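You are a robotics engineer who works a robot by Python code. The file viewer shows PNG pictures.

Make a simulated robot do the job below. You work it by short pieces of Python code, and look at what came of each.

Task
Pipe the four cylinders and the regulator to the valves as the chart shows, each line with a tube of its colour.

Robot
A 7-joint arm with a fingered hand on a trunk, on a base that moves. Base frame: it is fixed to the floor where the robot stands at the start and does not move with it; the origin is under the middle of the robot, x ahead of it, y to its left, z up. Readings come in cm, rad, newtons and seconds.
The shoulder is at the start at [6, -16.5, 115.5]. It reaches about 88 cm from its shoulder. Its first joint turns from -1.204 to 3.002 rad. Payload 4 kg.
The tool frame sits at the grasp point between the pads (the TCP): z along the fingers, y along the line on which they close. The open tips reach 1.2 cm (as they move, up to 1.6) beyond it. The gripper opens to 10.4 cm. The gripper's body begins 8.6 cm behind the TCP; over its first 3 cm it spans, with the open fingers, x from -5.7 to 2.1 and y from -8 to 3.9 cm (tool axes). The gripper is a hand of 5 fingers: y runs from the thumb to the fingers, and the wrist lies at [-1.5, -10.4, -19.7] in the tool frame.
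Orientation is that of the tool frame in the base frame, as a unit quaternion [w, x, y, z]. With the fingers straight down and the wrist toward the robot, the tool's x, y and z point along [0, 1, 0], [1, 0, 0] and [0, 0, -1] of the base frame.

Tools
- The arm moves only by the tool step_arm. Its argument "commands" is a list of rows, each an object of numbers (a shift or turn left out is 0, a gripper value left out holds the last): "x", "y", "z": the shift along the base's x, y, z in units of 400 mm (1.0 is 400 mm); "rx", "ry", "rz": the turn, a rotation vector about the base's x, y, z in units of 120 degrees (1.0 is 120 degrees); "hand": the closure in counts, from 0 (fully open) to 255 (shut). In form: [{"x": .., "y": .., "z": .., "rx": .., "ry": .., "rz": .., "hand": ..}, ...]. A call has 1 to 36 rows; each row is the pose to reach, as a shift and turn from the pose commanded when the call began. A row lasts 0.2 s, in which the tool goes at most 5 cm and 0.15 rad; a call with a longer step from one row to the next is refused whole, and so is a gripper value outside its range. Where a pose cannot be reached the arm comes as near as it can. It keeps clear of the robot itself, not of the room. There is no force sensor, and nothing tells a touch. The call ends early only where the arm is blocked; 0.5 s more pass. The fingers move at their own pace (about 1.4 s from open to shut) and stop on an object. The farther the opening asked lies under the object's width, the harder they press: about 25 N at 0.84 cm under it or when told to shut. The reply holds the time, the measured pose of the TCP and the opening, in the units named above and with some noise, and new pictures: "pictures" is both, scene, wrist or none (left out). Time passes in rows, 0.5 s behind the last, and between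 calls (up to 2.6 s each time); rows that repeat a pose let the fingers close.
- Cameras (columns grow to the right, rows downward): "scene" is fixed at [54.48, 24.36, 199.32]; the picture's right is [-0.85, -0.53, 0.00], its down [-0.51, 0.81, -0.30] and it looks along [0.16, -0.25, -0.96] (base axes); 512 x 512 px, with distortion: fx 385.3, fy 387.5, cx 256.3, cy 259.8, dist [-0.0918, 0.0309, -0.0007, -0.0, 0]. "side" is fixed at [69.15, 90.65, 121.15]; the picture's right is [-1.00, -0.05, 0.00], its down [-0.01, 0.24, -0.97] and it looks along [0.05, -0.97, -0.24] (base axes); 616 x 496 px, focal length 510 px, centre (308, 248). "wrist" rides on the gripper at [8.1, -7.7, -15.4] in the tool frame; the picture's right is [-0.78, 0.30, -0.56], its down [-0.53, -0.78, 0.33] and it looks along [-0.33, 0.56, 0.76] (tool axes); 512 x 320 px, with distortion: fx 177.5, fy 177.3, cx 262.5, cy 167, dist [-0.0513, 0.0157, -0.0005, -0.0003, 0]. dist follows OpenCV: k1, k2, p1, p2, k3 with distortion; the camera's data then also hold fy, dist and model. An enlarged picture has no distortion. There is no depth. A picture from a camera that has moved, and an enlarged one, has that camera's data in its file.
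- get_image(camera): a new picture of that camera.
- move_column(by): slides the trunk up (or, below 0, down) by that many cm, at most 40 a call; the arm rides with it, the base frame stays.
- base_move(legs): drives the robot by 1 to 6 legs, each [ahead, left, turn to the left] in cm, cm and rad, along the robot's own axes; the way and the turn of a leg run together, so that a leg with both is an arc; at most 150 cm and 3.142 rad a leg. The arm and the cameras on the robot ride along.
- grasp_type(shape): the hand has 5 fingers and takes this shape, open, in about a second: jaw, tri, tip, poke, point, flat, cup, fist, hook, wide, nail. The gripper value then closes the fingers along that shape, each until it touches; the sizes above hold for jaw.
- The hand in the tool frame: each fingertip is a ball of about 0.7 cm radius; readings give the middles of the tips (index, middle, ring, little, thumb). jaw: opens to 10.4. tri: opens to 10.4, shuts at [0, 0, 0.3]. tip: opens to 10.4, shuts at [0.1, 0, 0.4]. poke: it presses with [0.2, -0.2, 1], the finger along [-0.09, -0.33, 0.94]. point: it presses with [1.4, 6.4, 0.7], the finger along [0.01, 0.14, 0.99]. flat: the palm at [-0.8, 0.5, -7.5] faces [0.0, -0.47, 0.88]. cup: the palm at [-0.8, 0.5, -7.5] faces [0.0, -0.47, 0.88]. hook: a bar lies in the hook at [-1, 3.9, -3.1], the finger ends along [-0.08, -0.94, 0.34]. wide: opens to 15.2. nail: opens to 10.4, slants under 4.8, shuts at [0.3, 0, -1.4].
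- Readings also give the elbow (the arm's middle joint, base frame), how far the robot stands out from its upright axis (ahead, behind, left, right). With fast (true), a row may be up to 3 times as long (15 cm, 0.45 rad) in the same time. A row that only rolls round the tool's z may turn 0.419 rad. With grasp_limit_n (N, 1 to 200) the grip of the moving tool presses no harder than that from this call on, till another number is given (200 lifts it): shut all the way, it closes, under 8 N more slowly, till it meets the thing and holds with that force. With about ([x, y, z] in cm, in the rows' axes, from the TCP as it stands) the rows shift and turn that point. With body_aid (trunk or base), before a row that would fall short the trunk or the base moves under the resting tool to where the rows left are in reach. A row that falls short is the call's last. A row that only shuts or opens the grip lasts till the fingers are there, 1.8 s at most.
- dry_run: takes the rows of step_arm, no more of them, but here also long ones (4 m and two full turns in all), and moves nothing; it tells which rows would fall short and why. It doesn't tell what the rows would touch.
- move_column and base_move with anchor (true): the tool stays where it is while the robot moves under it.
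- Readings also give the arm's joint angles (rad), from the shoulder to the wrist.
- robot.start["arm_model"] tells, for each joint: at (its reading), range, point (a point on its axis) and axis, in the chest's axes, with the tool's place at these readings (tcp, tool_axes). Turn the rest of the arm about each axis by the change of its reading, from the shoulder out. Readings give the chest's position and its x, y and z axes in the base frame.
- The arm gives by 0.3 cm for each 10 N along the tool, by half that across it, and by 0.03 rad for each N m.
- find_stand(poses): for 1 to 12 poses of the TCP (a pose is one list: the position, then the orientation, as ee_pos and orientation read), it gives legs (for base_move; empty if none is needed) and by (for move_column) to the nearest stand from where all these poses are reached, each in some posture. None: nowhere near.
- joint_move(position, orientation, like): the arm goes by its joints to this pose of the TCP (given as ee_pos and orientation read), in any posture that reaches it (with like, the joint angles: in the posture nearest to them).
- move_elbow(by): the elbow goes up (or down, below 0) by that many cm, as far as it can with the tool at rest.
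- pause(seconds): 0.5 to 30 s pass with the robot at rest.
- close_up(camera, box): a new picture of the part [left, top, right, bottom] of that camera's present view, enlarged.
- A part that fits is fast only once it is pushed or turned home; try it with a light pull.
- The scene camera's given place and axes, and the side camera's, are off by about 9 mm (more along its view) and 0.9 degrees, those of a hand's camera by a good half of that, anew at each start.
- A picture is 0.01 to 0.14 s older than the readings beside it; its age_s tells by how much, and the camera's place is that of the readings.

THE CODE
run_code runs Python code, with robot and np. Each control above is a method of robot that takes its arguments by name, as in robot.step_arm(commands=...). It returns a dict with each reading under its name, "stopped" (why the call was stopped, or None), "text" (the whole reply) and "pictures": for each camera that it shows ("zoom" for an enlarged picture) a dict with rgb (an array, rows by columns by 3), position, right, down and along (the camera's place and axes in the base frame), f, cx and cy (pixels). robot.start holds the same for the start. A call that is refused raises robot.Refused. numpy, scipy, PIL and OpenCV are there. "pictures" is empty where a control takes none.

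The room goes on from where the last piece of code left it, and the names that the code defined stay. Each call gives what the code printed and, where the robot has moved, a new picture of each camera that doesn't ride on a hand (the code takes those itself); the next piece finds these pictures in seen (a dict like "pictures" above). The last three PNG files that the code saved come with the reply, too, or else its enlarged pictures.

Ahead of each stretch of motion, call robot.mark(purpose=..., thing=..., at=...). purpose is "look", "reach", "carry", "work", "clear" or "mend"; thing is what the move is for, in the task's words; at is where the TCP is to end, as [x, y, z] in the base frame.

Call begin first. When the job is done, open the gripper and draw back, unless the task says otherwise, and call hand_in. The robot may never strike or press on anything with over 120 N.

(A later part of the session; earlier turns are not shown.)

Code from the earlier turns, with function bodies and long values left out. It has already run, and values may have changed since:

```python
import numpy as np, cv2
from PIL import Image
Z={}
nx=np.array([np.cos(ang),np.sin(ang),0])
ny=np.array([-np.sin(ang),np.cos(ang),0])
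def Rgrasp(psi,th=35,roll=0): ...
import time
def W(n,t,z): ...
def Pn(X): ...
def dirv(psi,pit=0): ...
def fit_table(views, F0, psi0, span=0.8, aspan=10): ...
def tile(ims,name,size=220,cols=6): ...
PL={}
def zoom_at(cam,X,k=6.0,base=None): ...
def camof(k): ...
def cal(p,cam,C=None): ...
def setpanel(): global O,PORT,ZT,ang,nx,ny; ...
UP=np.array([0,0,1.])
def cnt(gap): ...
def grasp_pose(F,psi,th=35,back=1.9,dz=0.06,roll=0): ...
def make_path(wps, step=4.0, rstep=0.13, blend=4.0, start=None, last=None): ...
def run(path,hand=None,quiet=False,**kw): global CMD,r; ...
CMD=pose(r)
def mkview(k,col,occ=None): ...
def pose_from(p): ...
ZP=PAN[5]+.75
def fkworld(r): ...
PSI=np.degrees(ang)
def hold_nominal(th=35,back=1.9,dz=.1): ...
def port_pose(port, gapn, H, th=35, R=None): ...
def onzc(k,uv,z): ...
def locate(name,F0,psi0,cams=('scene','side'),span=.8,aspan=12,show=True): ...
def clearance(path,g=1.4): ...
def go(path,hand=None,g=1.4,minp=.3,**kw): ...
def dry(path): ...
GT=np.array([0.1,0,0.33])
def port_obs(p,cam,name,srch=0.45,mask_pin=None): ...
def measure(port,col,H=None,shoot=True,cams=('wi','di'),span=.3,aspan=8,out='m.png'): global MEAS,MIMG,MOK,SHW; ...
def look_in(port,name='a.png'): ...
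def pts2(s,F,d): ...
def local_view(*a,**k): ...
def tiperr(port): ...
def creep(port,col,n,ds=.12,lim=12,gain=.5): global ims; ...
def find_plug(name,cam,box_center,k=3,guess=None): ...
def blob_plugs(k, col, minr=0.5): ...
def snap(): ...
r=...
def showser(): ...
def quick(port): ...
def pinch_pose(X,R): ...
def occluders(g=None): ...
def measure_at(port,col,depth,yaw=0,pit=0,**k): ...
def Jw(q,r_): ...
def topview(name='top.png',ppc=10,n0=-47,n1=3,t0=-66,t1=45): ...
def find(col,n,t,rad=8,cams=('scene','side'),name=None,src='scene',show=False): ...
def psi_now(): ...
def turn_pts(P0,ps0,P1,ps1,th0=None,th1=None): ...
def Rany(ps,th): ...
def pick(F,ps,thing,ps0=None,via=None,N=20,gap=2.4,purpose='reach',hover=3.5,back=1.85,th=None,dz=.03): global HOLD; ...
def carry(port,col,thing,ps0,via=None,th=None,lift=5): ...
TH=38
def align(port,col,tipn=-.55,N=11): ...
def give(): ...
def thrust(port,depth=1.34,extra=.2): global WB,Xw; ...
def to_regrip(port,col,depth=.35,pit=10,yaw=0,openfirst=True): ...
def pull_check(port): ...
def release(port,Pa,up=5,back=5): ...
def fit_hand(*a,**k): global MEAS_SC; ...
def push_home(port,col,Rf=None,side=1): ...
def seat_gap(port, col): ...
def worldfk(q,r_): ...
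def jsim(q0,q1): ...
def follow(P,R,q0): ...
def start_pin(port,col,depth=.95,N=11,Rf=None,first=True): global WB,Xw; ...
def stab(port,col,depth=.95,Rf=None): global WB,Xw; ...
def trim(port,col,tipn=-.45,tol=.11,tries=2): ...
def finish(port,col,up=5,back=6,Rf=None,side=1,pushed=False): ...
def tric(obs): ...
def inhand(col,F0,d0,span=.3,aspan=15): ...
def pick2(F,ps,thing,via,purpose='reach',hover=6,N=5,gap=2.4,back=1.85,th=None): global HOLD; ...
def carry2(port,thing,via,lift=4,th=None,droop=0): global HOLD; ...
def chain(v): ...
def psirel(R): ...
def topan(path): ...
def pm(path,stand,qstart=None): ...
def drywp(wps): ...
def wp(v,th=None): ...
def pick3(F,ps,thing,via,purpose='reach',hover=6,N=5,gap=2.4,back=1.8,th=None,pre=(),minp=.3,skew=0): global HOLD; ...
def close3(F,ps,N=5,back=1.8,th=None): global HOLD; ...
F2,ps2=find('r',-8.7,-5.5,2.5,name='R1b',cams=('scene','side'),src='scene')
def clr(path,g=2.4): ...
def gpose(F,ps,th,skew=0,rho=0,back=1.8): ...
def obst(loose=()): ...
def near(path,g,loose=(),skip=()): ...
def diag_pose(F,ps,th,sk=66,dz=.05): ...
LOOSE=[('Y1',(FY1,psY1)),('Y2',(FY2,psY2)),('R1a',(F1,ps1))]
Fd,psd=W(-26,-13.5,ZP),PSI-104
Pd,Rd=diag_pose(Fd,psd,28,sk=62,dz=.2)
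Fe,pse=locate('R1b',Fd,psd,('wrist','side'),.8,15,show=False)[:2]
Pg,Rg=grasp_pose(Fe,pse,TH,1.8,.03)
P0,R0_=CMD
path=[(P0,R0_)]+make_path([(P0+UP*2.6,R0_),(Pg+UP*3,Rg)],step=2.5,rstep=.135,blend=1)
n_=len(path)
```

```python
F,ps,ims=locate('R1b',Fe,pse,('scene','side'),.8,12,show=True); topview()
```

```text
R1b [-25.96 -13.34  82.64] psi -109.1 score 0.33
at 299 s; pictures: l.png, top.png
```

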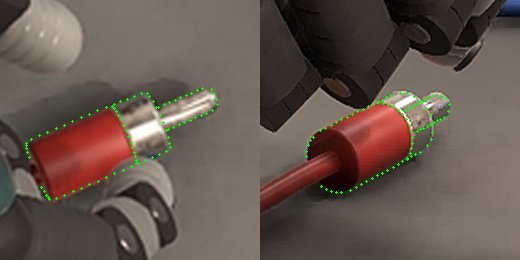

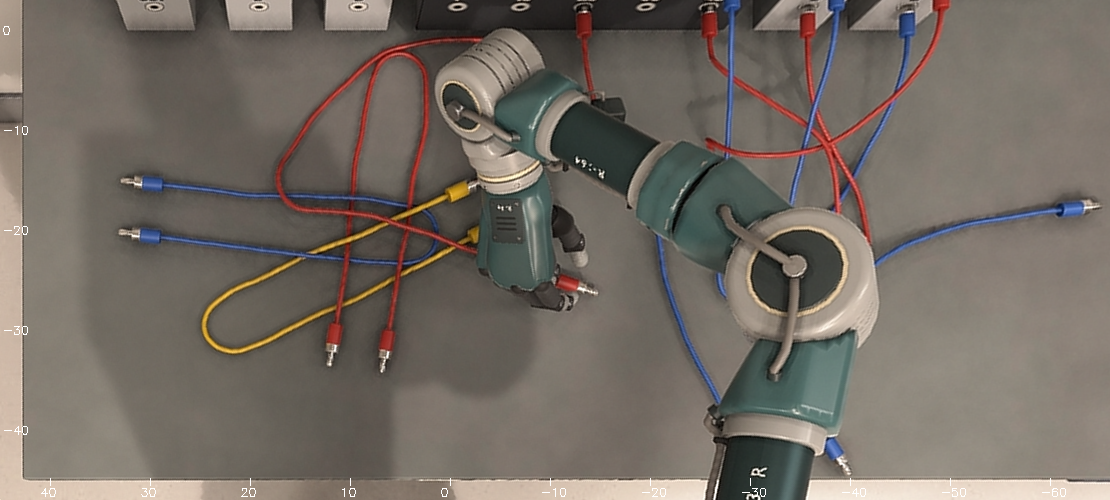

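```python
Fa,psa,ims=locate('R1a',W(-2,-5,ZP),PSI-92,('side',),1.5,20,show=True)
Image.fromarray(zoom_at('side',W(-6,2,ZP),4)['rgb']).save('a.png')
```

```text
R1a [-1.26 -7.09 82.64] psi -92.7 score 0.34
at 299 s; pictures: l.png, a.png
```

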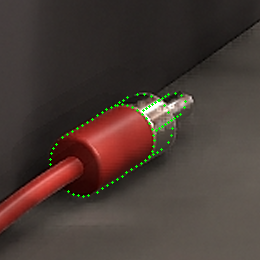

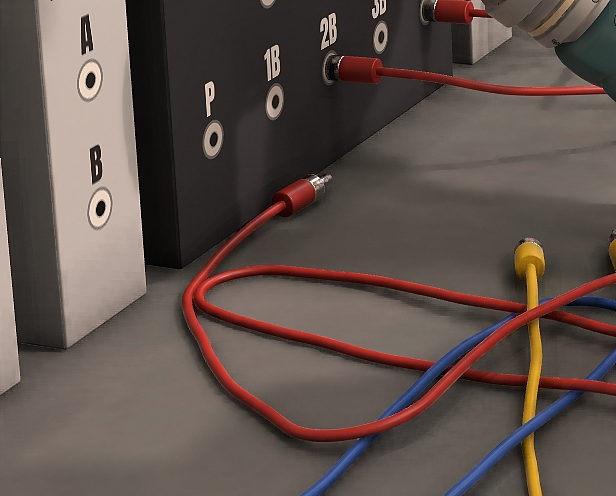

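```python
COLOR='r'
F,ps=PL['R1b']
H_=hold_nominal(TH,1.8,.25); near([port_pose('3B',0,H_,TH),port_pose('3B',2.6,H_,TH)],2.4)
pick3(F,ps,'red plug for 3B',via=[],hover=2.2)
carry2('3B','red plug to 3B',via=[(-23,-15,90.5,-62),(-15,-17.5,91,-14)],lift=3.5)
measure('3B','r',span=.45,aspan=14)
```

```text
near: {}
clear: panel [4.8, 17.0, 1.0] bench [0.8, 10.0, 4.0]
t 300.9 TCP(n,t,z) [-25.18 -11.41  83.22] gap 2.49 q [1.503, 0.279, -2.091, 1.073, -1.023, 1.897, 1.295] elb [-33. -20. 113.] H 116.22 stopped None | err [ 0.09 -0.06  0.35] [0.06 0.09 0.12]
at grip: along 0.40 left -0.11 yaw 0.8 score 0.42
closed [0.08, 1.25, 0.48] [0.22, -1.24, 0.37]
clear: panel [3.7, 0.0, 20.0] bench [1.9, 10.0, 0.0]
t 306.4 TCP(n,t,z) [ -4.67 -17.71  87.99] gap 0.47 q [1.73, 0.525, -2.217, 1.557, -2.265, 1.405, -0.065] elb [-36. -28. 119.] H 115.97 stopped None | err [ 0.08  0.28 -0.  ] [0.3  0.07 0.1 ]
tips apart 2.3
3B tip [-1.64  0.15 -0.07] yaw 0.2 pitch -0.7 | pinch back 1.27 up -0.03 | match [0.92, 0.86] [-0.16  0.06 -0.08] fit [0.033 0.033 0.033]
at 307 s; pictures: scene, side, m.png
```

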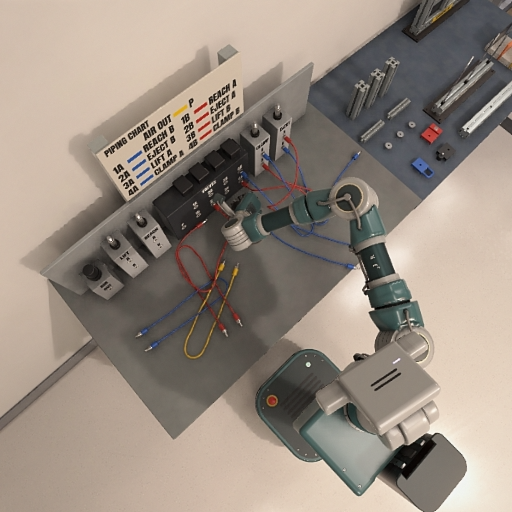

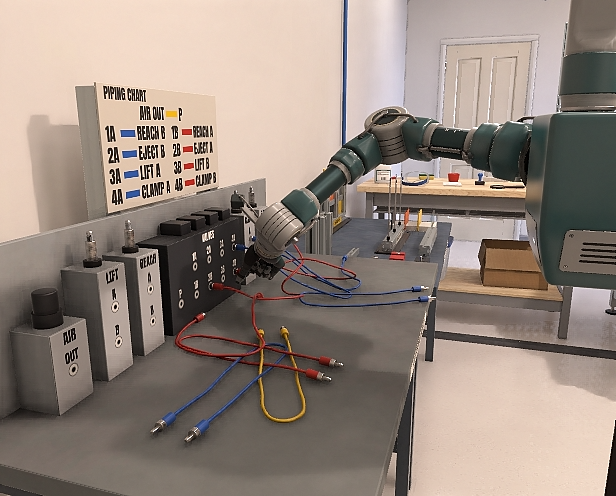

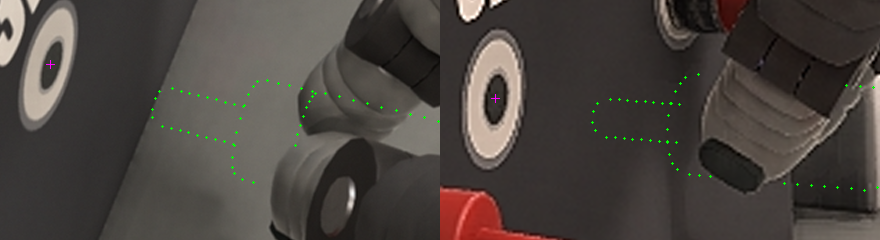

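```python
print(robot.get_image(camera='wrist')['text'][:300])
a_=zoom_at('side',W(-9,-10,84),4)['rgb']; b_=robot.get_image(camera='wrist')['pictures']['wrist']['rgb']; c_=zoom_at('scene',W(-9,-10,ZP),6)['rgb']
Image.fromarray(a_).save('a.png'); Image.fromarray(b_).resize((1024,640)).save('b.png'); Image.fromarray(c_).save('c.png')
```

```text
taken
at 307 s; pictures: a.png, b.png, c.png
```

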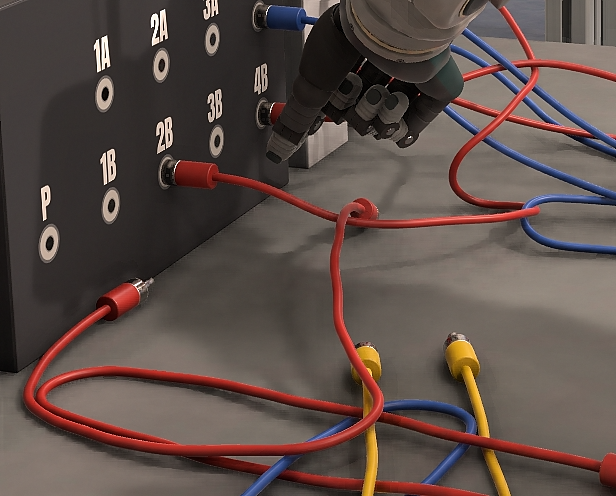

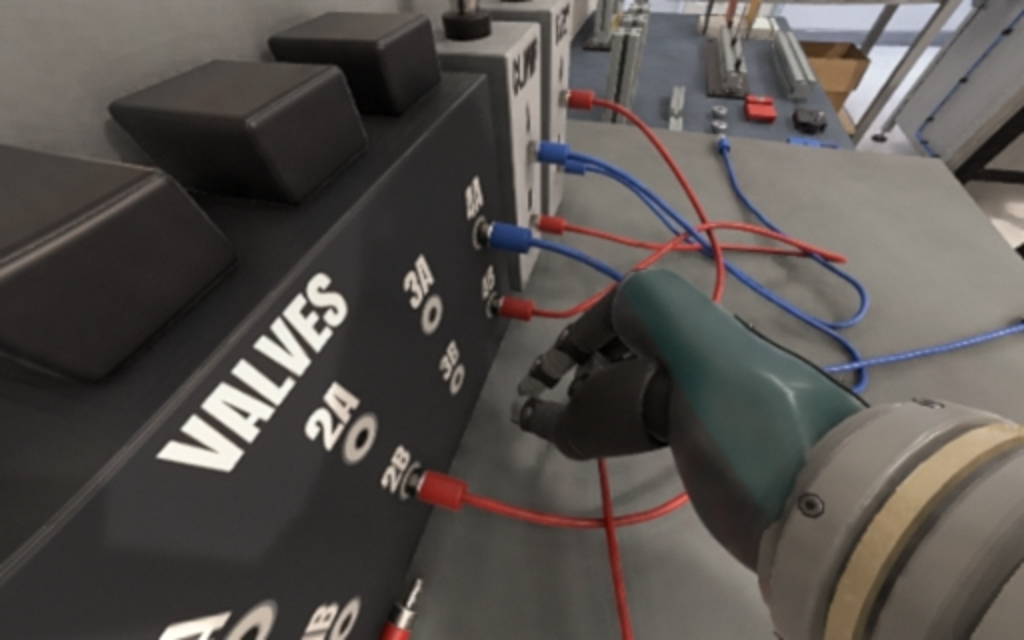

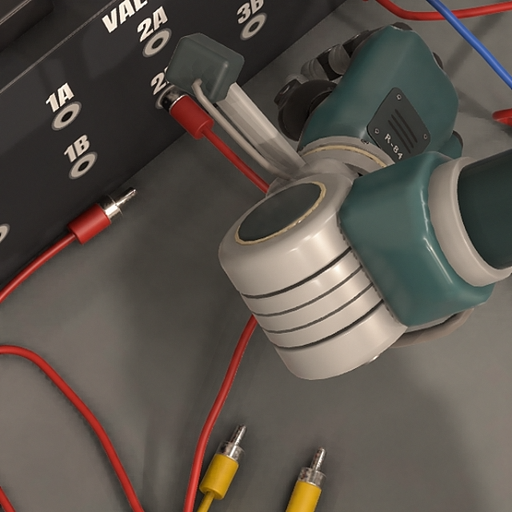

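```python
print(r['fingertips'])
Z['d']=zoom_at('side',W(-9,-18,83.3),14); Image.fromarray(Z['d']['rgb']).save('a.png')
Fq,psq,ims=locate('R1b',W(-8.3,-20,ZP),PSI-75,('side',),2.5,25,show=True)
```

```text
[[0.07, 1.22, 0.51], [-0.77, -0.26, -5.37], [-2.43, -0.49, -6.08], [-3.63, -0.68, -6.7], [0.19, -1.08, 0.26]]
R1b [ -6.36 -19.59  82.64] psi -70.8 score 0.18
at 307 s; pictures: a.png, l.png
```

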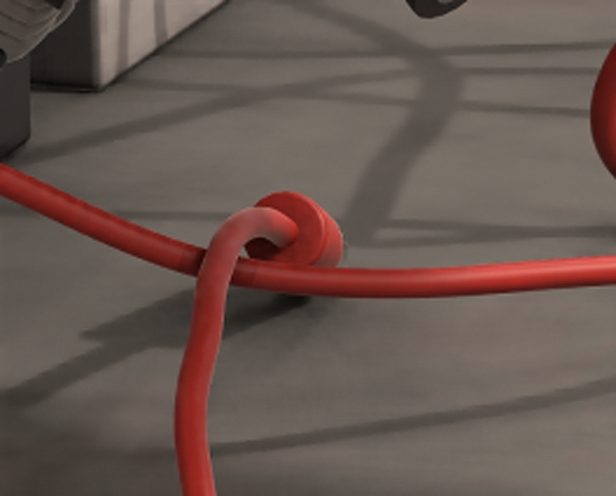

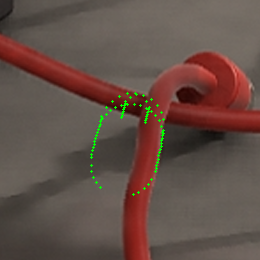

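```python
T=(W(-12.5,-18.5,90.5),Rgrasp(PSI-15,28))
robot.mark(purpose='mend',thing='dropped red plug for 3B',at=T[0].round(1).tolist())
path=make_path([T],step=3.4,rstep=.13); near(path,4.3); go(path,cnt(4.3),4.3); time.sleep(.2)
Z['wi']=zoom_at('wrist',W(-8.5,-18,83.2),3.5); Image.fromarray(Z['wi']['rgb']).resize((1024,640)).save('a.png')
Image.fromarray(zoom_at('scene',W(-8,-16,ZP),7)['rgb']).save('b.png')
```

```text
near: {'4Atube': (1.3, 2, 1)}
clear: panel [4.7, 4.0, 0.0] bench [6.4, 10.0, 0.0]
t 308.7 TCP(n,t,z) [-12.33 -18.57  90.52] gap 4.07 q [1.791, 0.562, -2.135, 1.674, -1.97, 1.686, -0.005] elb [-37. -29. 121.] H 115.97 stopped None | err [ 0.15 -0.11  0.02] [ 0.38 -0.03 -0.18]
at 309 s; pictures: scene, side, a.png, b.png
```

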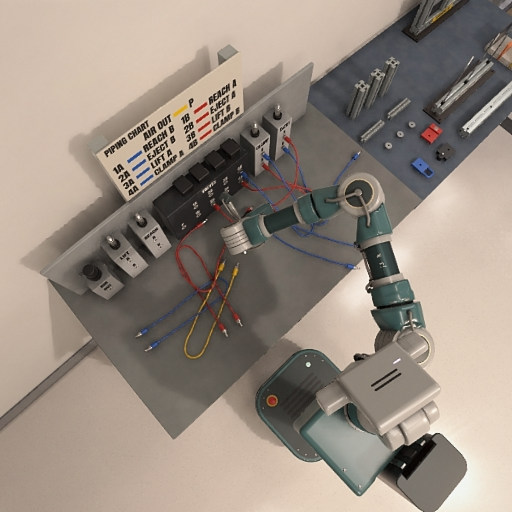

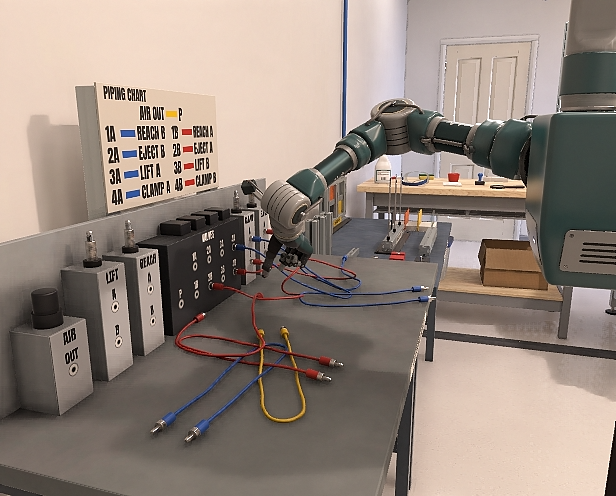

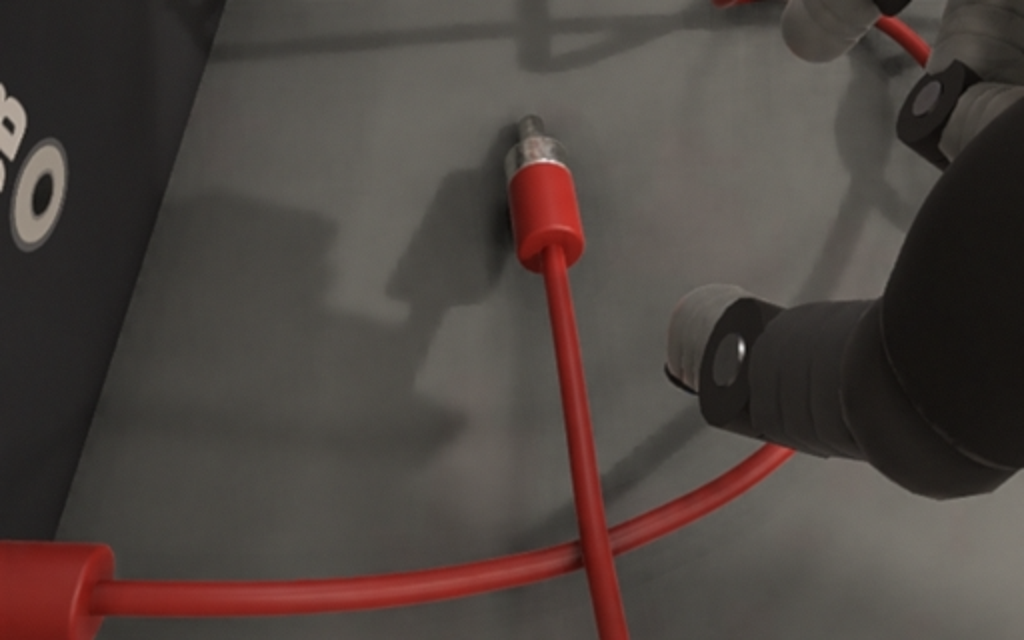

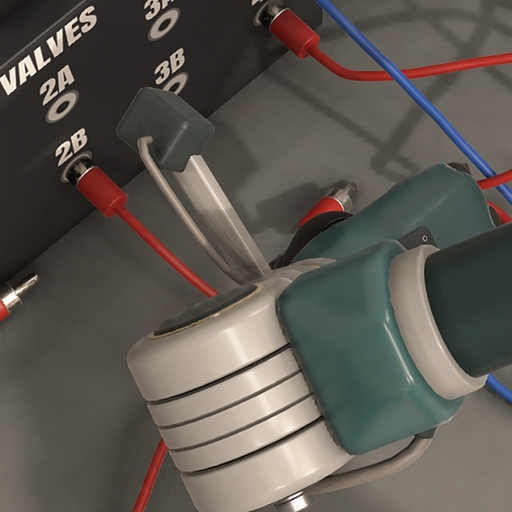

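```python
def fit3d(col,F0,d0,cams=('wrist','side','scene'),span=.8,aspan=15,show=True):
    vs=[]
    for c in cams:
        k={'scene':'sl','side':'dl','wrist':'wl'}[c]; Z[k]=zoom_at(c,F0,{'scene':6,'side':8,'wrist':4}[c]); vs.append(mkview(k,col,occluders() if c!='scene' else None))
    F,d,s_=fit_hand(vs,F0,d0,span,aspan,pri=.05)
    print(Pn(F).round(2),'psi %.1f pitch %.1f'%(np.degrees(np.arctan2(d@ny,d@nx)),np.degrees(np.arcsin(d[2]))),s_[:2])
    if show: tile([v.draw(F,d,max(1,260/(5.6*v.pxcm)),2.8) for v in vs],'l.png',260,len(vs))
    return F,d
p_=Z['wi']; 
X_=onzc('wi',(267,75),82.75); print(Pn(X_))
Fq,dq=fit3d('r',X_,dirv(PSI-72,-22),span=.5)
```

```text
[ -7.705 -21.688  82.75 ]
[ -7.79 -21.28  82.83] psi -75.4 pitch -24.1 [np.float64(0.721), np.float64(0.701)]
at 309 s; pictures: l.png
```

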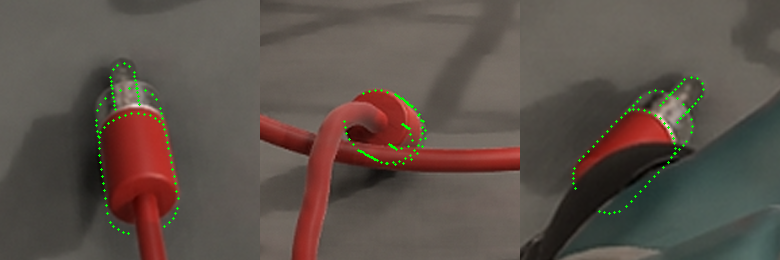

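```python
def rayc(k,uv):
    R,o=cal(Z[k],camof(k)); p=Z[k]; d=R@np.array([(uv[0]-p['cx'])/p['f'],(uv[1]-p['cy'])/p['f'],1]); return o,d/np.linalg.norm(d)
def tri2(*kv):
    A=np.zeros((3,3)); b=np.zeros(3); rs=[rayc(k,uv) for k,uv in kv]
    for o,d in rs: M=np.eye(3)-np.outer(d,d); A+=M; b+=M@o
    X=np.linalg.solve(A,b); return X,[round(float(np.linalg.norm(np.cross(X-o,d))),2) for o,d in rs]
Xr,e_=tri2(('wi',(276.5,124)),('d',(286,231))); print('rear',Pn(Xr).round(2),e_)
for z in (82.1,82.3): 
    Xt=onzc('wi',(265.5,60),z); print('tip',Pn(Xt).round(2),np.linalg.norm(Xt-Xr).round(2),np.degrees(np.arcsin((Xt-Xr)[2]/np.linalg.norm(Xt-Xr))).round(1))
Fq,dq=fit3d('r',Xr+2.8*dirv(PSI-74,-28),dirv(PSI-74,-28),cams=('wrist','side'),span=.3,aspan=8)
```

```text
rear [ -8.42 -19.06  83.92] [0.04, 0.04]
tip [ -7.49 -22.7   82.1 ] 4.18 -25.9
tip [ -7.5  -22.61  82.3 ] 4.01 -23.9
[ -7.8  -21.45  82.6 ] psi -76.4 pitch -27.7 [np.float64(0.523), np.float64(0.523)]
at 309 s; pictures: l.png
```

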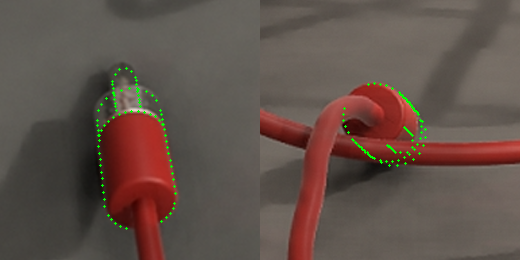

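```python
dq=dirv(PSI-75.7,-25.5); Cq=Xr+1.4*dq
for ro in (13,-13):
    R_=Rgrasp(PSI-9,22,ro); print(ro,R_[:,1][2])
ro=13 if Rgrasp(PSI-9,22,13)[:,1][2]<0 else -13
Rg=Rgrasp(PSI-9,22,ro); Pg=Cq+UP*.0-Rg@GT
path=make_path([(Pg+UP*4.5,Rg),(Pg+UP*.8,Rg)],step=2.6,rstep=.12,blend=2.5)+[(Pg+UP*.3,Rg),(Pg,Rg)]
near(path,4.3)
robot.mark(purpose='mend',thing='dropped red plug for 3B',at=Pg.round(1).tolist())
go(path,cnt(4.3),4.3); time.sleep(.15)
Image.fromarray(np.hstack([zoom_at('wrist',Cq,4)['rgb'],zoom_at('side',Cq,10)['rgb'][88:408]])).save('a.png')
```

```text
13 -0.224951054343865
-13 0.22495105434386506
near: {'4Btube': (-0.2, 1, 3), '4Atube': (0.8, 3, 3)}
clear: panel [3.7, 18.0, 3.0] bench [0.8, 1.0, 7.0]
t 310.4 TCP(n,t,z) [ -8.34 -20.37  83.85] gap 4.07 q [1.662, 0.651, -2.089, 1.485, -1.974, 1.347, -0.271] elb [-38. -32. 117.] H 115.85 stopped None | err [-0.02 -0.05  0.27] [-0.12  0.21  0.16]
at 311 s; pictures: scene, side, a.png
```

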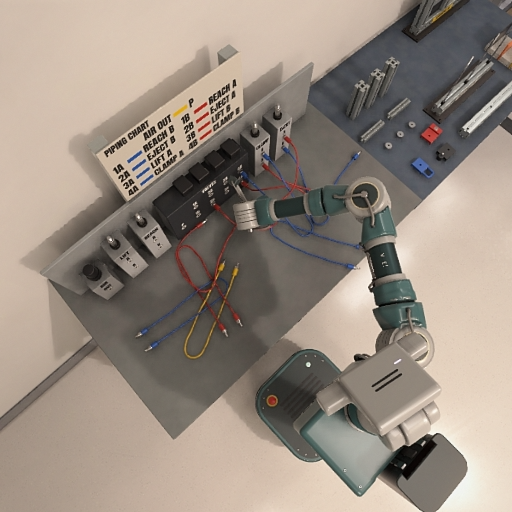

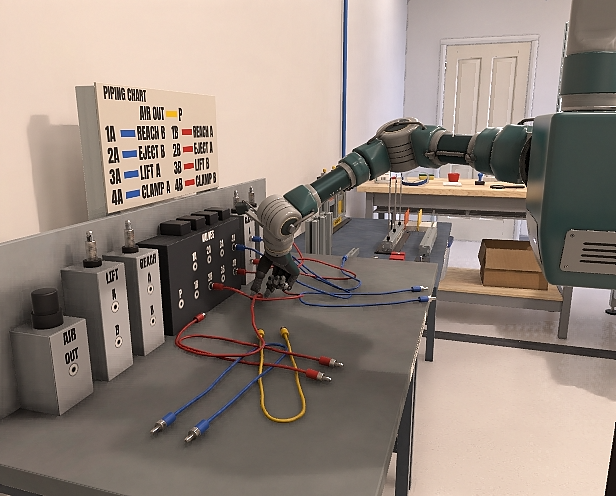

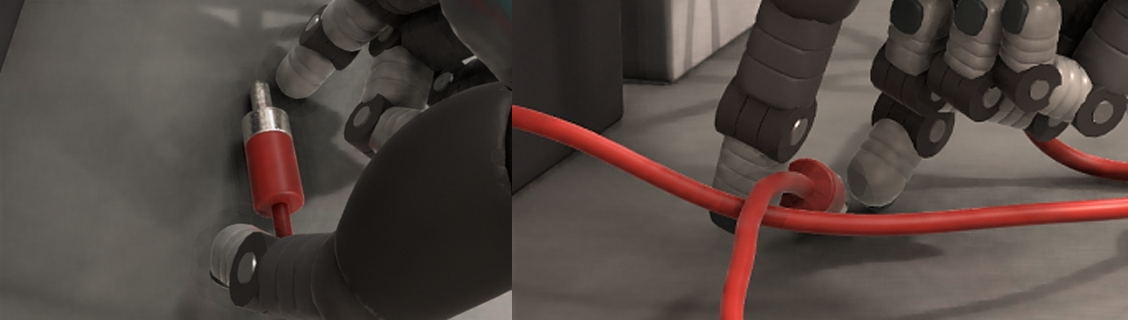

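```python
run([CMD],255,grasp_limit_n=4,quiet=True); t_=r['fingertips']; print(t_[0],t_[4])
Image.fromarray(np.hstack([zoom_at('wrist',Cq,4)['rgb'],zoom_at('side',Cq,10)['rgb'][88:408]])).save('b.png')
assert 4.0<t_[0][1]-t_[4][1]<4.9
Fd,psd=W(-35,-14.5,ZP),PSI-118
Pd,Rd=diag_pose(Fd,psd,26,sk=63,dz=.4); Rd=Rd@Rgrasp(0,26).T@Rgrasp(0,26,-3); Pd=Fd-1.4*dirv(psd)+UP*.4-Rd@GT
path=make_path([(CMD[0]+UP*4.2+ny*1.2,CMD[1]),(W(-21,-15,88.5),Rgrasp(PSI-28,24,5)),(Pd+UP*3+nx*1,Rd),(Pd,Rd)],step=2.8,rstep=.12,blend=3)
near(path,3.2,LOOSE[:2])
robot.mark(purpose='mend',thing='red plug, out from the panel for a square pinch',at=Pd.round(1).tolist())
go(path,None,3.2); time.sleep(.2); print(r['fingertips'][0],r['fingertips'][4])
Image.fromarray(np.hstack([zoom_at('wrist',Fd-dirv(psd),4)['rgb'],zoom_at('side',Fd,6)['rgb'][88:408]])).save('a.png'); topview()
```

```text
[-0.02, 1.92, 0.4] [-0.03, -2.33, 0.36]
near: {'4Btube': (0.0, 2, 0), '4Atube': (1.3, 3, 1)}
clear: panel [3.7, 18.0, 0.0] bench [1.6, 1.0, 13.0]
t 315.1 TCP(n,t,z) [-34.49 -12.97  83.43] gap 0.0 q [1.644, 0.422, -2.175, 1.925, -1.414, 1.775, 1.005] elb [-34. -25. 117.] H 116.01 stopped None | err [0.   0.09 0.14] [-0.04 -0.    0.2 ]
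[0.22, 0.52, 0.41] [-0.04, -0.72, 0.27]
at 315 s; pictures: scene, side, b.png, a.png, top.png
```

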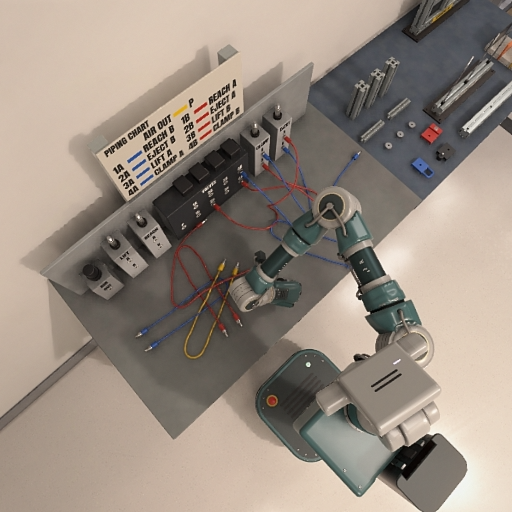

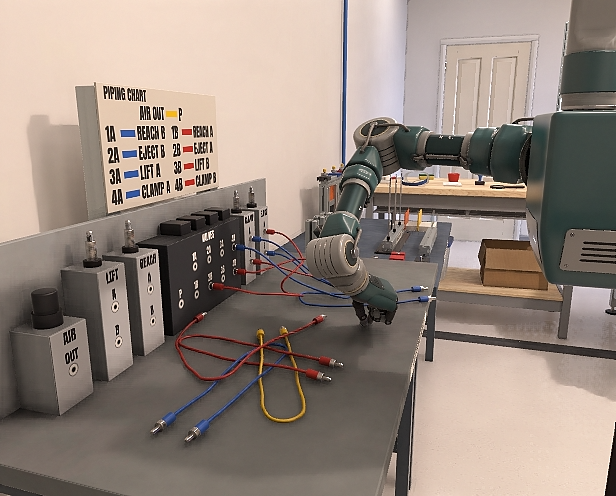

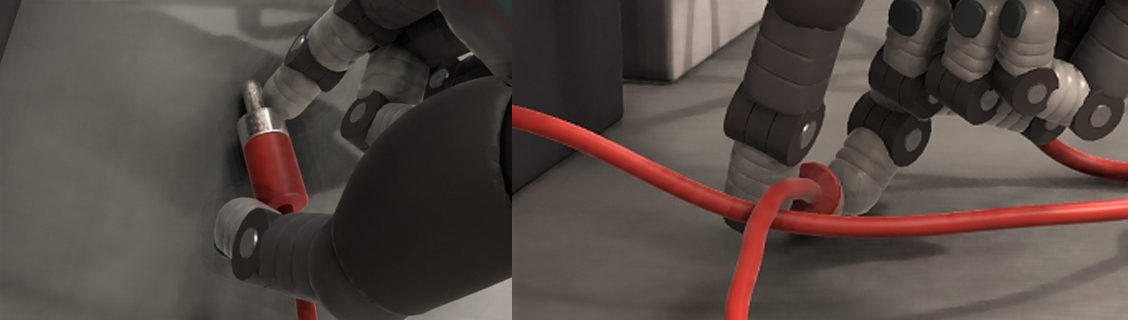

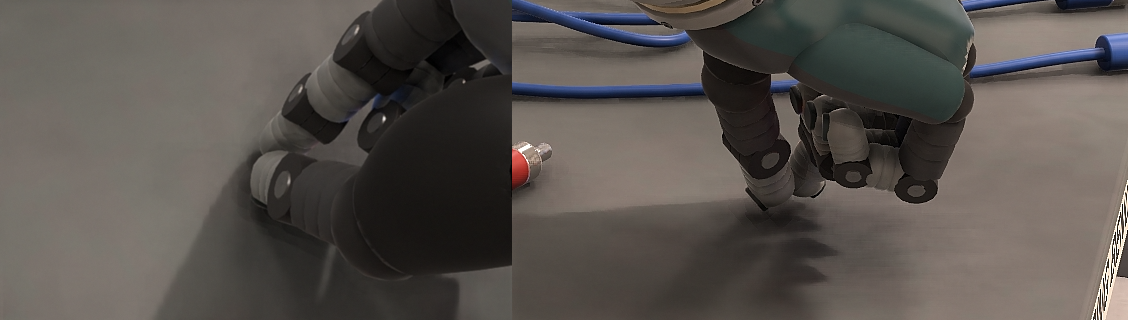

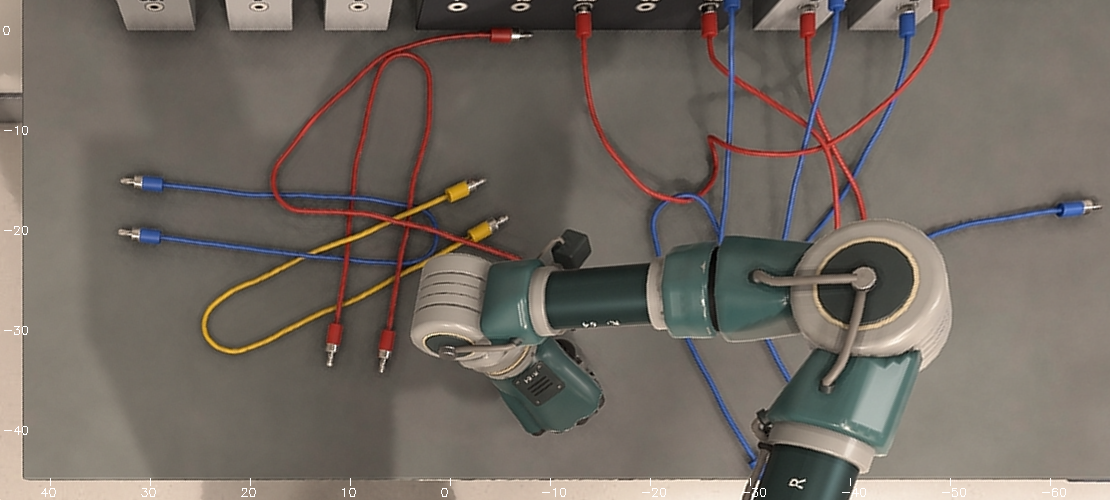

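```python
COLOR='r'
F,ps,ims=locate('R1b',W(-25,-13,ZP),PSI-108,('side',),1.5,20,show=False)
Pg,Rg=grasp_pose(F,ps,TH,1.8,.03)
robot.mark(purpose='mend',thing='dropped red plug for 3B',at=Pg.round(1).tolist())
path=make_path([(CMD[0]+UP*4+nx*1,CMD[1]),(Pg+UP*3.5,Rg)],step=3.2,rstep=.135,blend=2.5); near(path,2.4,LOOSE[:2]+[('R1b',(F,ps))])
go(path,cnt(2.4),2.4); time.sleep(.2)
F,ps,ims=locate('R1b',F,ps,('scene','side'),1.2,12,show=True)
```

```text
R1b [-25.05 -13.07  82.64] psi -109.4 score 0.34
near: {}
clear: panel [3.8, 17.0, 9.0] bench [2.8, 1.0, 0.0]
t 317.6 TCP(n,t,z) [-24.25 -10.99  86.26] gap 2.03 q [1.569, 0.274, -2.1, 1.08, -0.972, 1.936, 1.304] elb [-33. -20. 115.] H 116.12 stopped None | err [ 0.14  0.08 -0.11] [-0.   -0.03  0.08]
R1b [-25.05 -13.02  82.64] psi -108.7 score 0.32
at 318 s; pictures: scene, side, l.png
```

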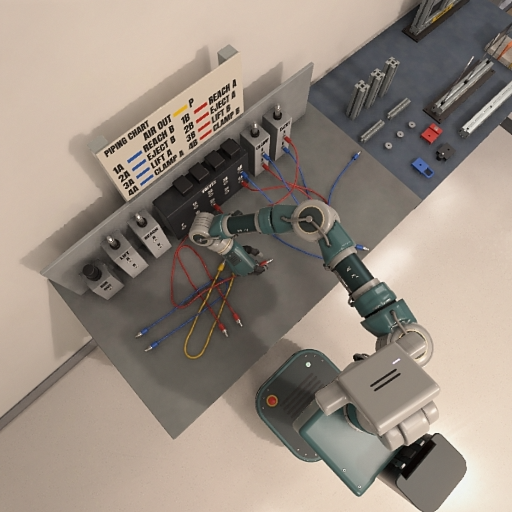

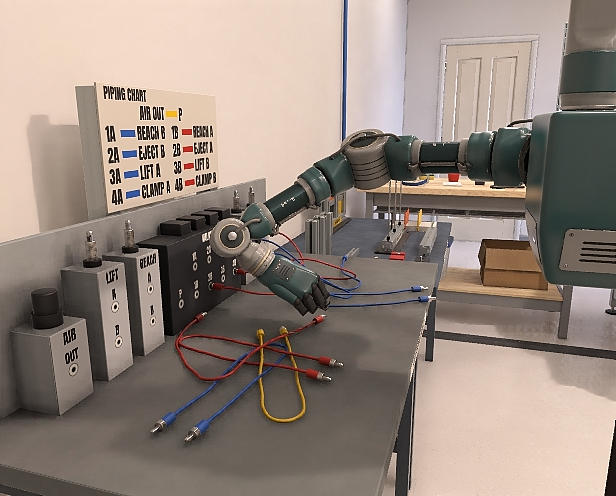

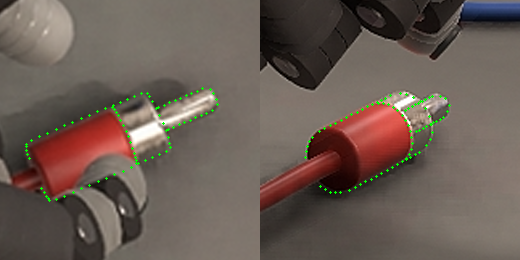

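```python
F=F+dirv(ps)*.25-np.cross(UP,dirv(ps))*.08
Pg,Rg=grasp_pose(F,ps,TH,1.85,-.04)
go(make_path([(Pg+UP*.8,Rg)],step=2.5,rstep=.13)+[(Pg+UP*.3,Rg),(Pg,Rg)],cnt(2.4),2.4); time.sleep(.15)
Z['wl']=zoom_at('wrist',F,5); v=mkview('wl',COLOR,occluders()); F3,ps3,s_=fit_table([v],F,ps,.5,8); d_=dirv(ps); print('along %.2f left %.2f yaw %.1f'%((F3-F)@d_,(F3-F)@np.cross(UP,d_),ps3-ps),s_)
im0=np.hstack([Z['wl']['rgb'],zoom_at('side',F-2*d_,14)['rgb'][88:408]])
assert abs((F3-F)@d_)<.3
run([CMD],255,grasp_limit_n=5,quiet=True); print('closed',r['fingertips'][0],r['fingertips'][4]); HOLD=hold_nominal(TH,1.85,.2)
robot.mark(purpose='carry',thing='red plug to 3B',at=(PORT['3B']-nx*4).round(1).tolist())
P0,R0_=CMD; run([(P0+UP*.7,R0_),(P0+UP*1.6+d_*.2,R0_),(P0+UP*2.6+d_*.8,R0_)]); time.sleep(.2); print(r['fingertips'][0],r['fingertips'][4])
X=CMD[0]+CMD[1]@GT
Image.fromarray(np.vstack([im0,np.hstack([zoom_at('wrist',X+1.8*d_,5)['rgb'],zoom_at('side',X,14)['rgb'][88:408]])])).save('a.png')
Fh,dh=inhand('r',CMD[0]+CMD[1]@HOLD[0],CMD[1]@HOLD[1],.4,15)
```

```text
clear: panel [3.9, 17.0, 0.0] bench [0.7, 10.0, 4.0]
t 319.0 TCP(n,t,z) [-24.48 -11.06  83.29] gap 2.2 q [1.51, 0.251, -2.112, 1.03, -1.007, 1.904, 1.269] elb [-33. -19. 113.] H 115.98 stopped None | err [0.08 0.14 0.49] [-0.07 -0.06 -0.04]
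along 0.04 left -0.13 yaw 2.0 0.4408840723487121
closed [0.1, 1.28, 0.51] [0.07, -1.4, 0.31]
t 320.9 TCP(n,t,z) [-24.67 -12.13  85.33] gap 0.38 q [1.557, 0.297, -2.103, 1.101, -0.993, 1.922, 1.292] elb [-33. -21. 114.] H 116.06 stopped None | err [ 0.06 -0.18 -0.07] [ 0.11 -0.   -0.25]
[0.13, 0.97, 0.53] [-0.03, -1.35, 0.46]
in hand: skew -2.8 pitch 1.0 back 1.81 up 0.43 [np.float64(0.336), np.float64(0.336)]
at 321 s; pictures: scene, side, a.png, l.png
```

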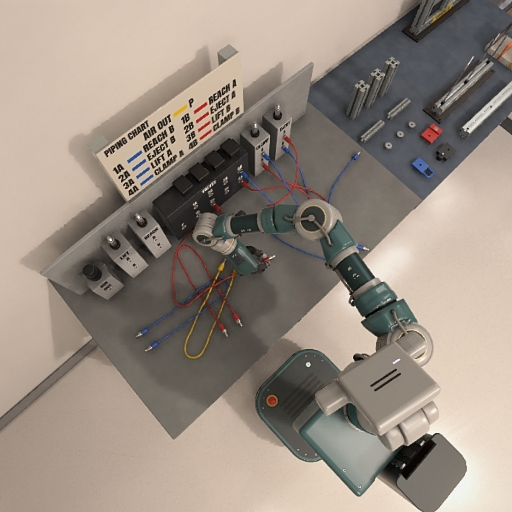

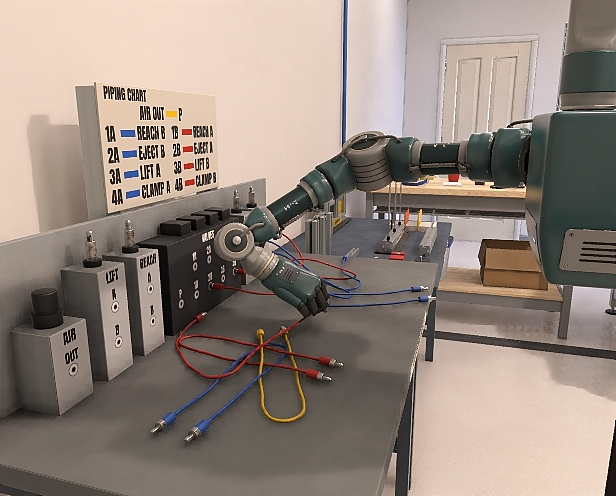

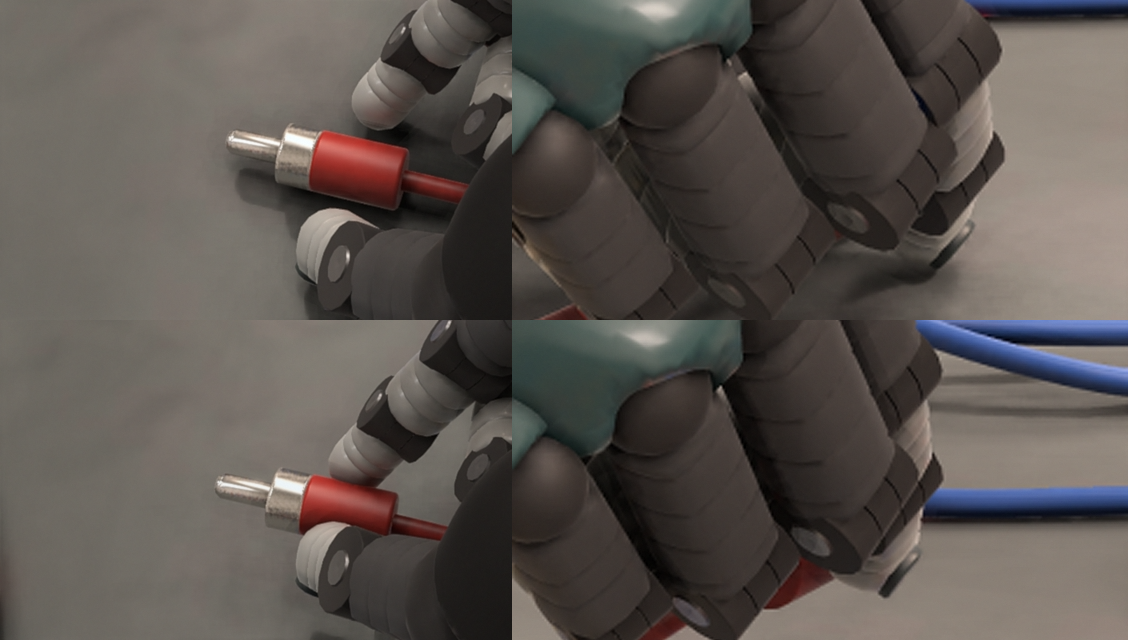

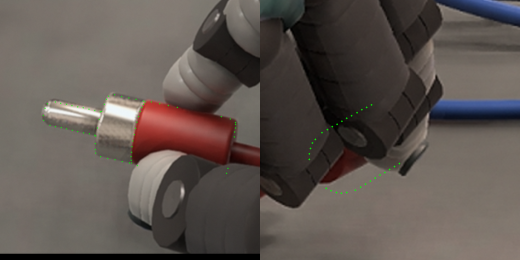

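```python
def depth_in_pinch(F,d,k='wi'):
    # slide the plug along the wrist ray until its axis lies midway between the finger tips
    P,R=pose_from(Z[k]); t=np.array(r['fingertips']); a,b=P+R@t[0],P+R@t[4]; m=(a+b)/2; o=cal(Z[k],'wrist')[1]
    nrm=np.cross(F-o,d); nrm/=np.linalg.norm(nrm); up=np.cross(d,a-b); up/=np.linalg.norm(up); up*=np.sign(up[2])
    return ((m-o)@nrm)/(up@nrm)
print(depth_in_pinch(Fh,dh))
X=CMD[0]+CMD[1]@GT
Z['sl']=zoom_at('scene',X,16); v=mkview('sl','r'); P_,R_=pose_from(Z['wi']); t_=np.array(r['fingertips'])
im=Image.fromarray(v.draw(Fh,dh,1.0,None,[P_+R_@t_[0],P_+R_@t_[4]])); 
Z['dl']=zoom_at('side',X,18); v2=mkview('dl','r'); im2=v2.draw(Fh,dh,1.0,None,[P_+R_@t_[0],P_+R_@t_[4]])
Z['wl']=zoom_at('wrist',X,6); v3=mkview('wl','r'); im3=v3.draw(Fh,dh,1.55,None,[P_+R_@t_[0],P_+R_@t_[4]])
Image.fromarray(np.hstack([np.array(im)[:496],im2[:496],im3[:496]])).save('a.png')
```

```text
0.2575531684579105
at 321 s; pictures: a.png
```

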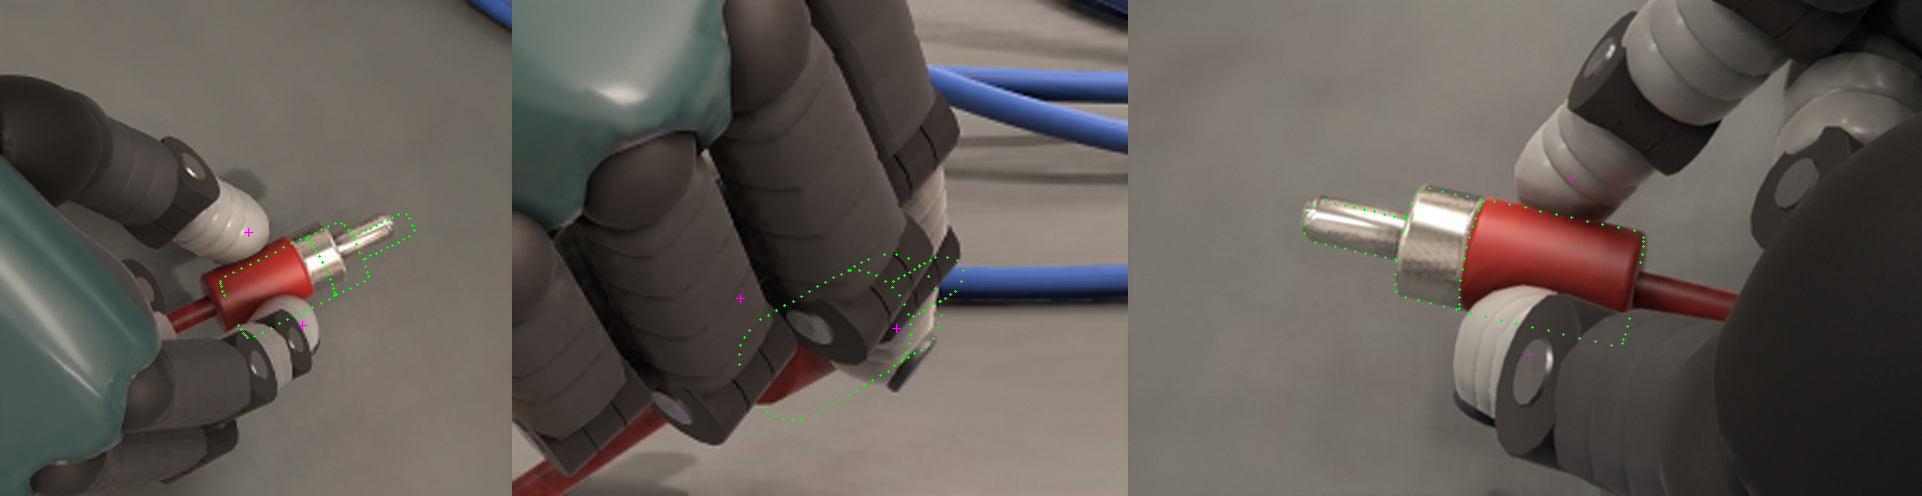

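```python
HOLD=hold_nominal(TH,1.8,.22); HOLD=(HOLD[0]+np.array([0,-.15,0]),HOLD[1])
Pp,Rp=port_pose('3B',2.6,HOLD,TH)
path=make_path([wp((-24,-19,88,-100)),wp((-21,-23.5,91,-72)),wp((-13,-19.5,90.5,-20)),(Pp-nx*3,Rp),(Pp-nx*.4,Rp)],step=3.0,rstep=.135,blend=3)+[(Pp,Rp)]
near(path,1.4); go(path); time.sleep(.3); print(r['fingertips'][0],r['fingertips'][4])
measure('3B','r',span=.45,aspan=14); print(depth_in_pinch(*MEAS))
```

```text
near: {}
clear: panel [3.7, 0.0, 18.0] bench [3.7, 10.0, 0.0]
t 325.7 TCP(n,t,z) [ -4.67 -17.93  88.15] gap 0.44 q [1.737, 0.522, -2.229, 1.557, -2.262, 1.405, -0.058] elb [-36. -28. 120.] H 116.01 stopped None | err [0.06 0.2  0.19] [-0.12 -0.13 -0.16]
[0.06, 1.07, 0.43] [0.15, -1.27, 0.26]
3B tip [-1.15 -0.14  0.12] yaw -4.8 pitch 5.3 | pinch back 1.82 up 0.35 | match [0.91, 0.85] [-0.16  0.11 -0.1 ] fit [0.514 0.514 0.514]
0.7099550564161095
at 327 s; pictures: scene, side, m.png
```

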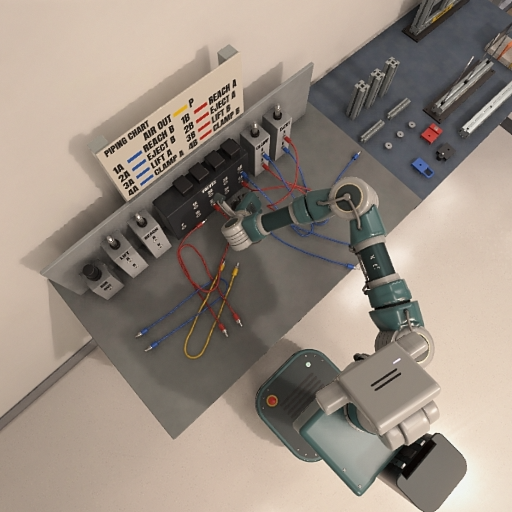

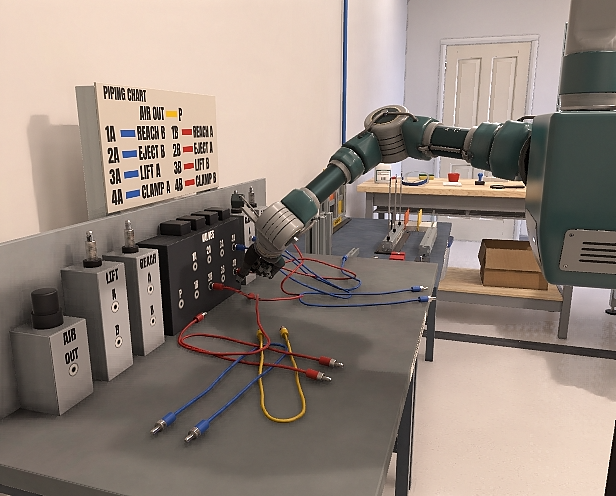

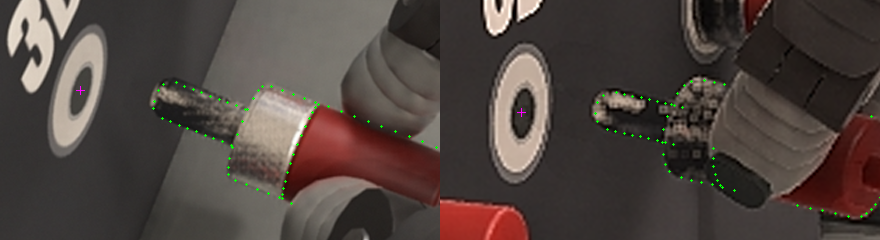

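```python
a_=zoom_at('side',W(-9,-10,84),4)['rgb']; b_=robot.get_image(camera='wrist')['pictures']['wrist']['rgb']
Image.fromarray(a_).save('a.png'); Image.fromarray(np.hstack([Z['wi']['rgb'],Z['di']['rgb'][88:408]])).save('b.png'); Image.fromarray(b_).resize((1024,640)).save('c.png')
```

```text
at 328 s; pictures: a.png, b.png, c.png
```

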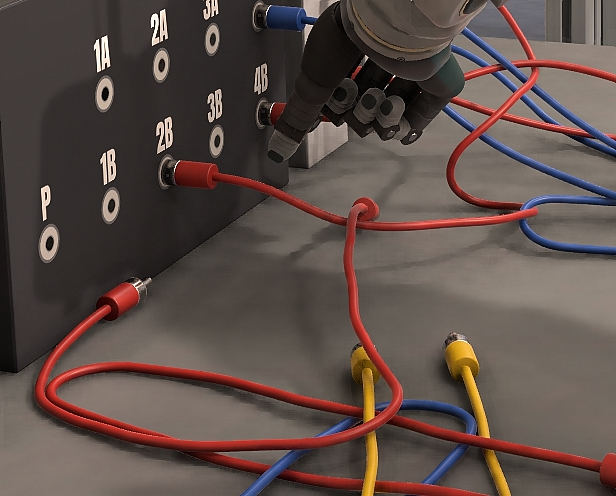

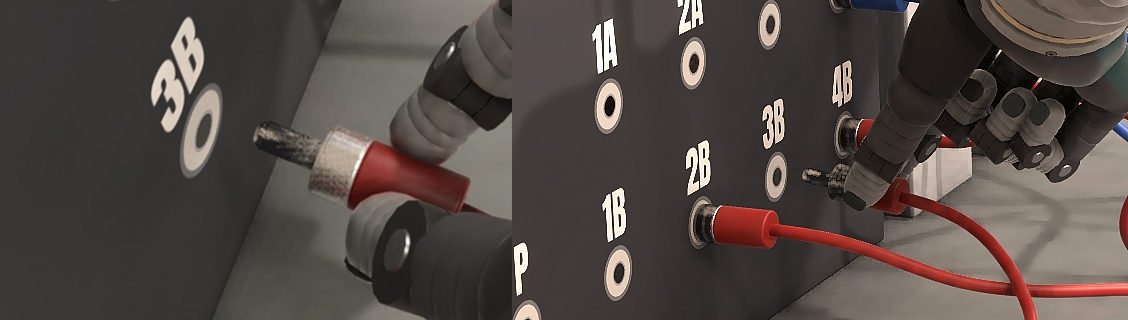

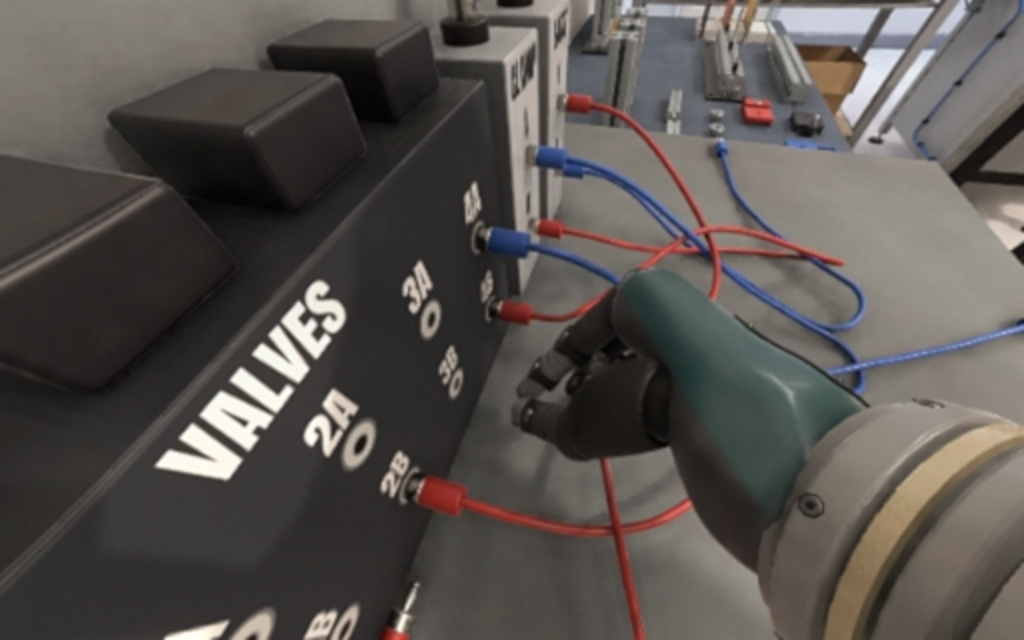

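```python
Z['s1']=zoom_at('scene',W(-15,6,ZP),6); Z['d1']=zoom_at('side',W(-16,4,ZP),6.5)
def grid(k,step=50):
    im=Image.fromarray(Z[k]['rgb']).resize((Z[k]['rgb'].shape[1]*2,Z[k]['rgb'].shape[0]*2),Image.LANCZOS); from PIL import ImageDraw; dr=ImageDraw.Draw(im)
    for x in range(0,im.width//2,step): dr.line([(2*x,0),(2*x,8)],fill=(255,255,0)); dr.text((2*x+2,8),str(x),fill=(255,255,0))
    for y in range(0,im.height//2,step): dr.line([(0,2*y),(8,2*y)],fill=(255,255,0)); dr.text((10,2*y),str(y),fill=(255,255,0))
    return im
grid('s1').save('a.png'); grid('d1').save('b.png'); topview()
```

```text
at 328 s; pictures: a.png, b.png, top.png
```

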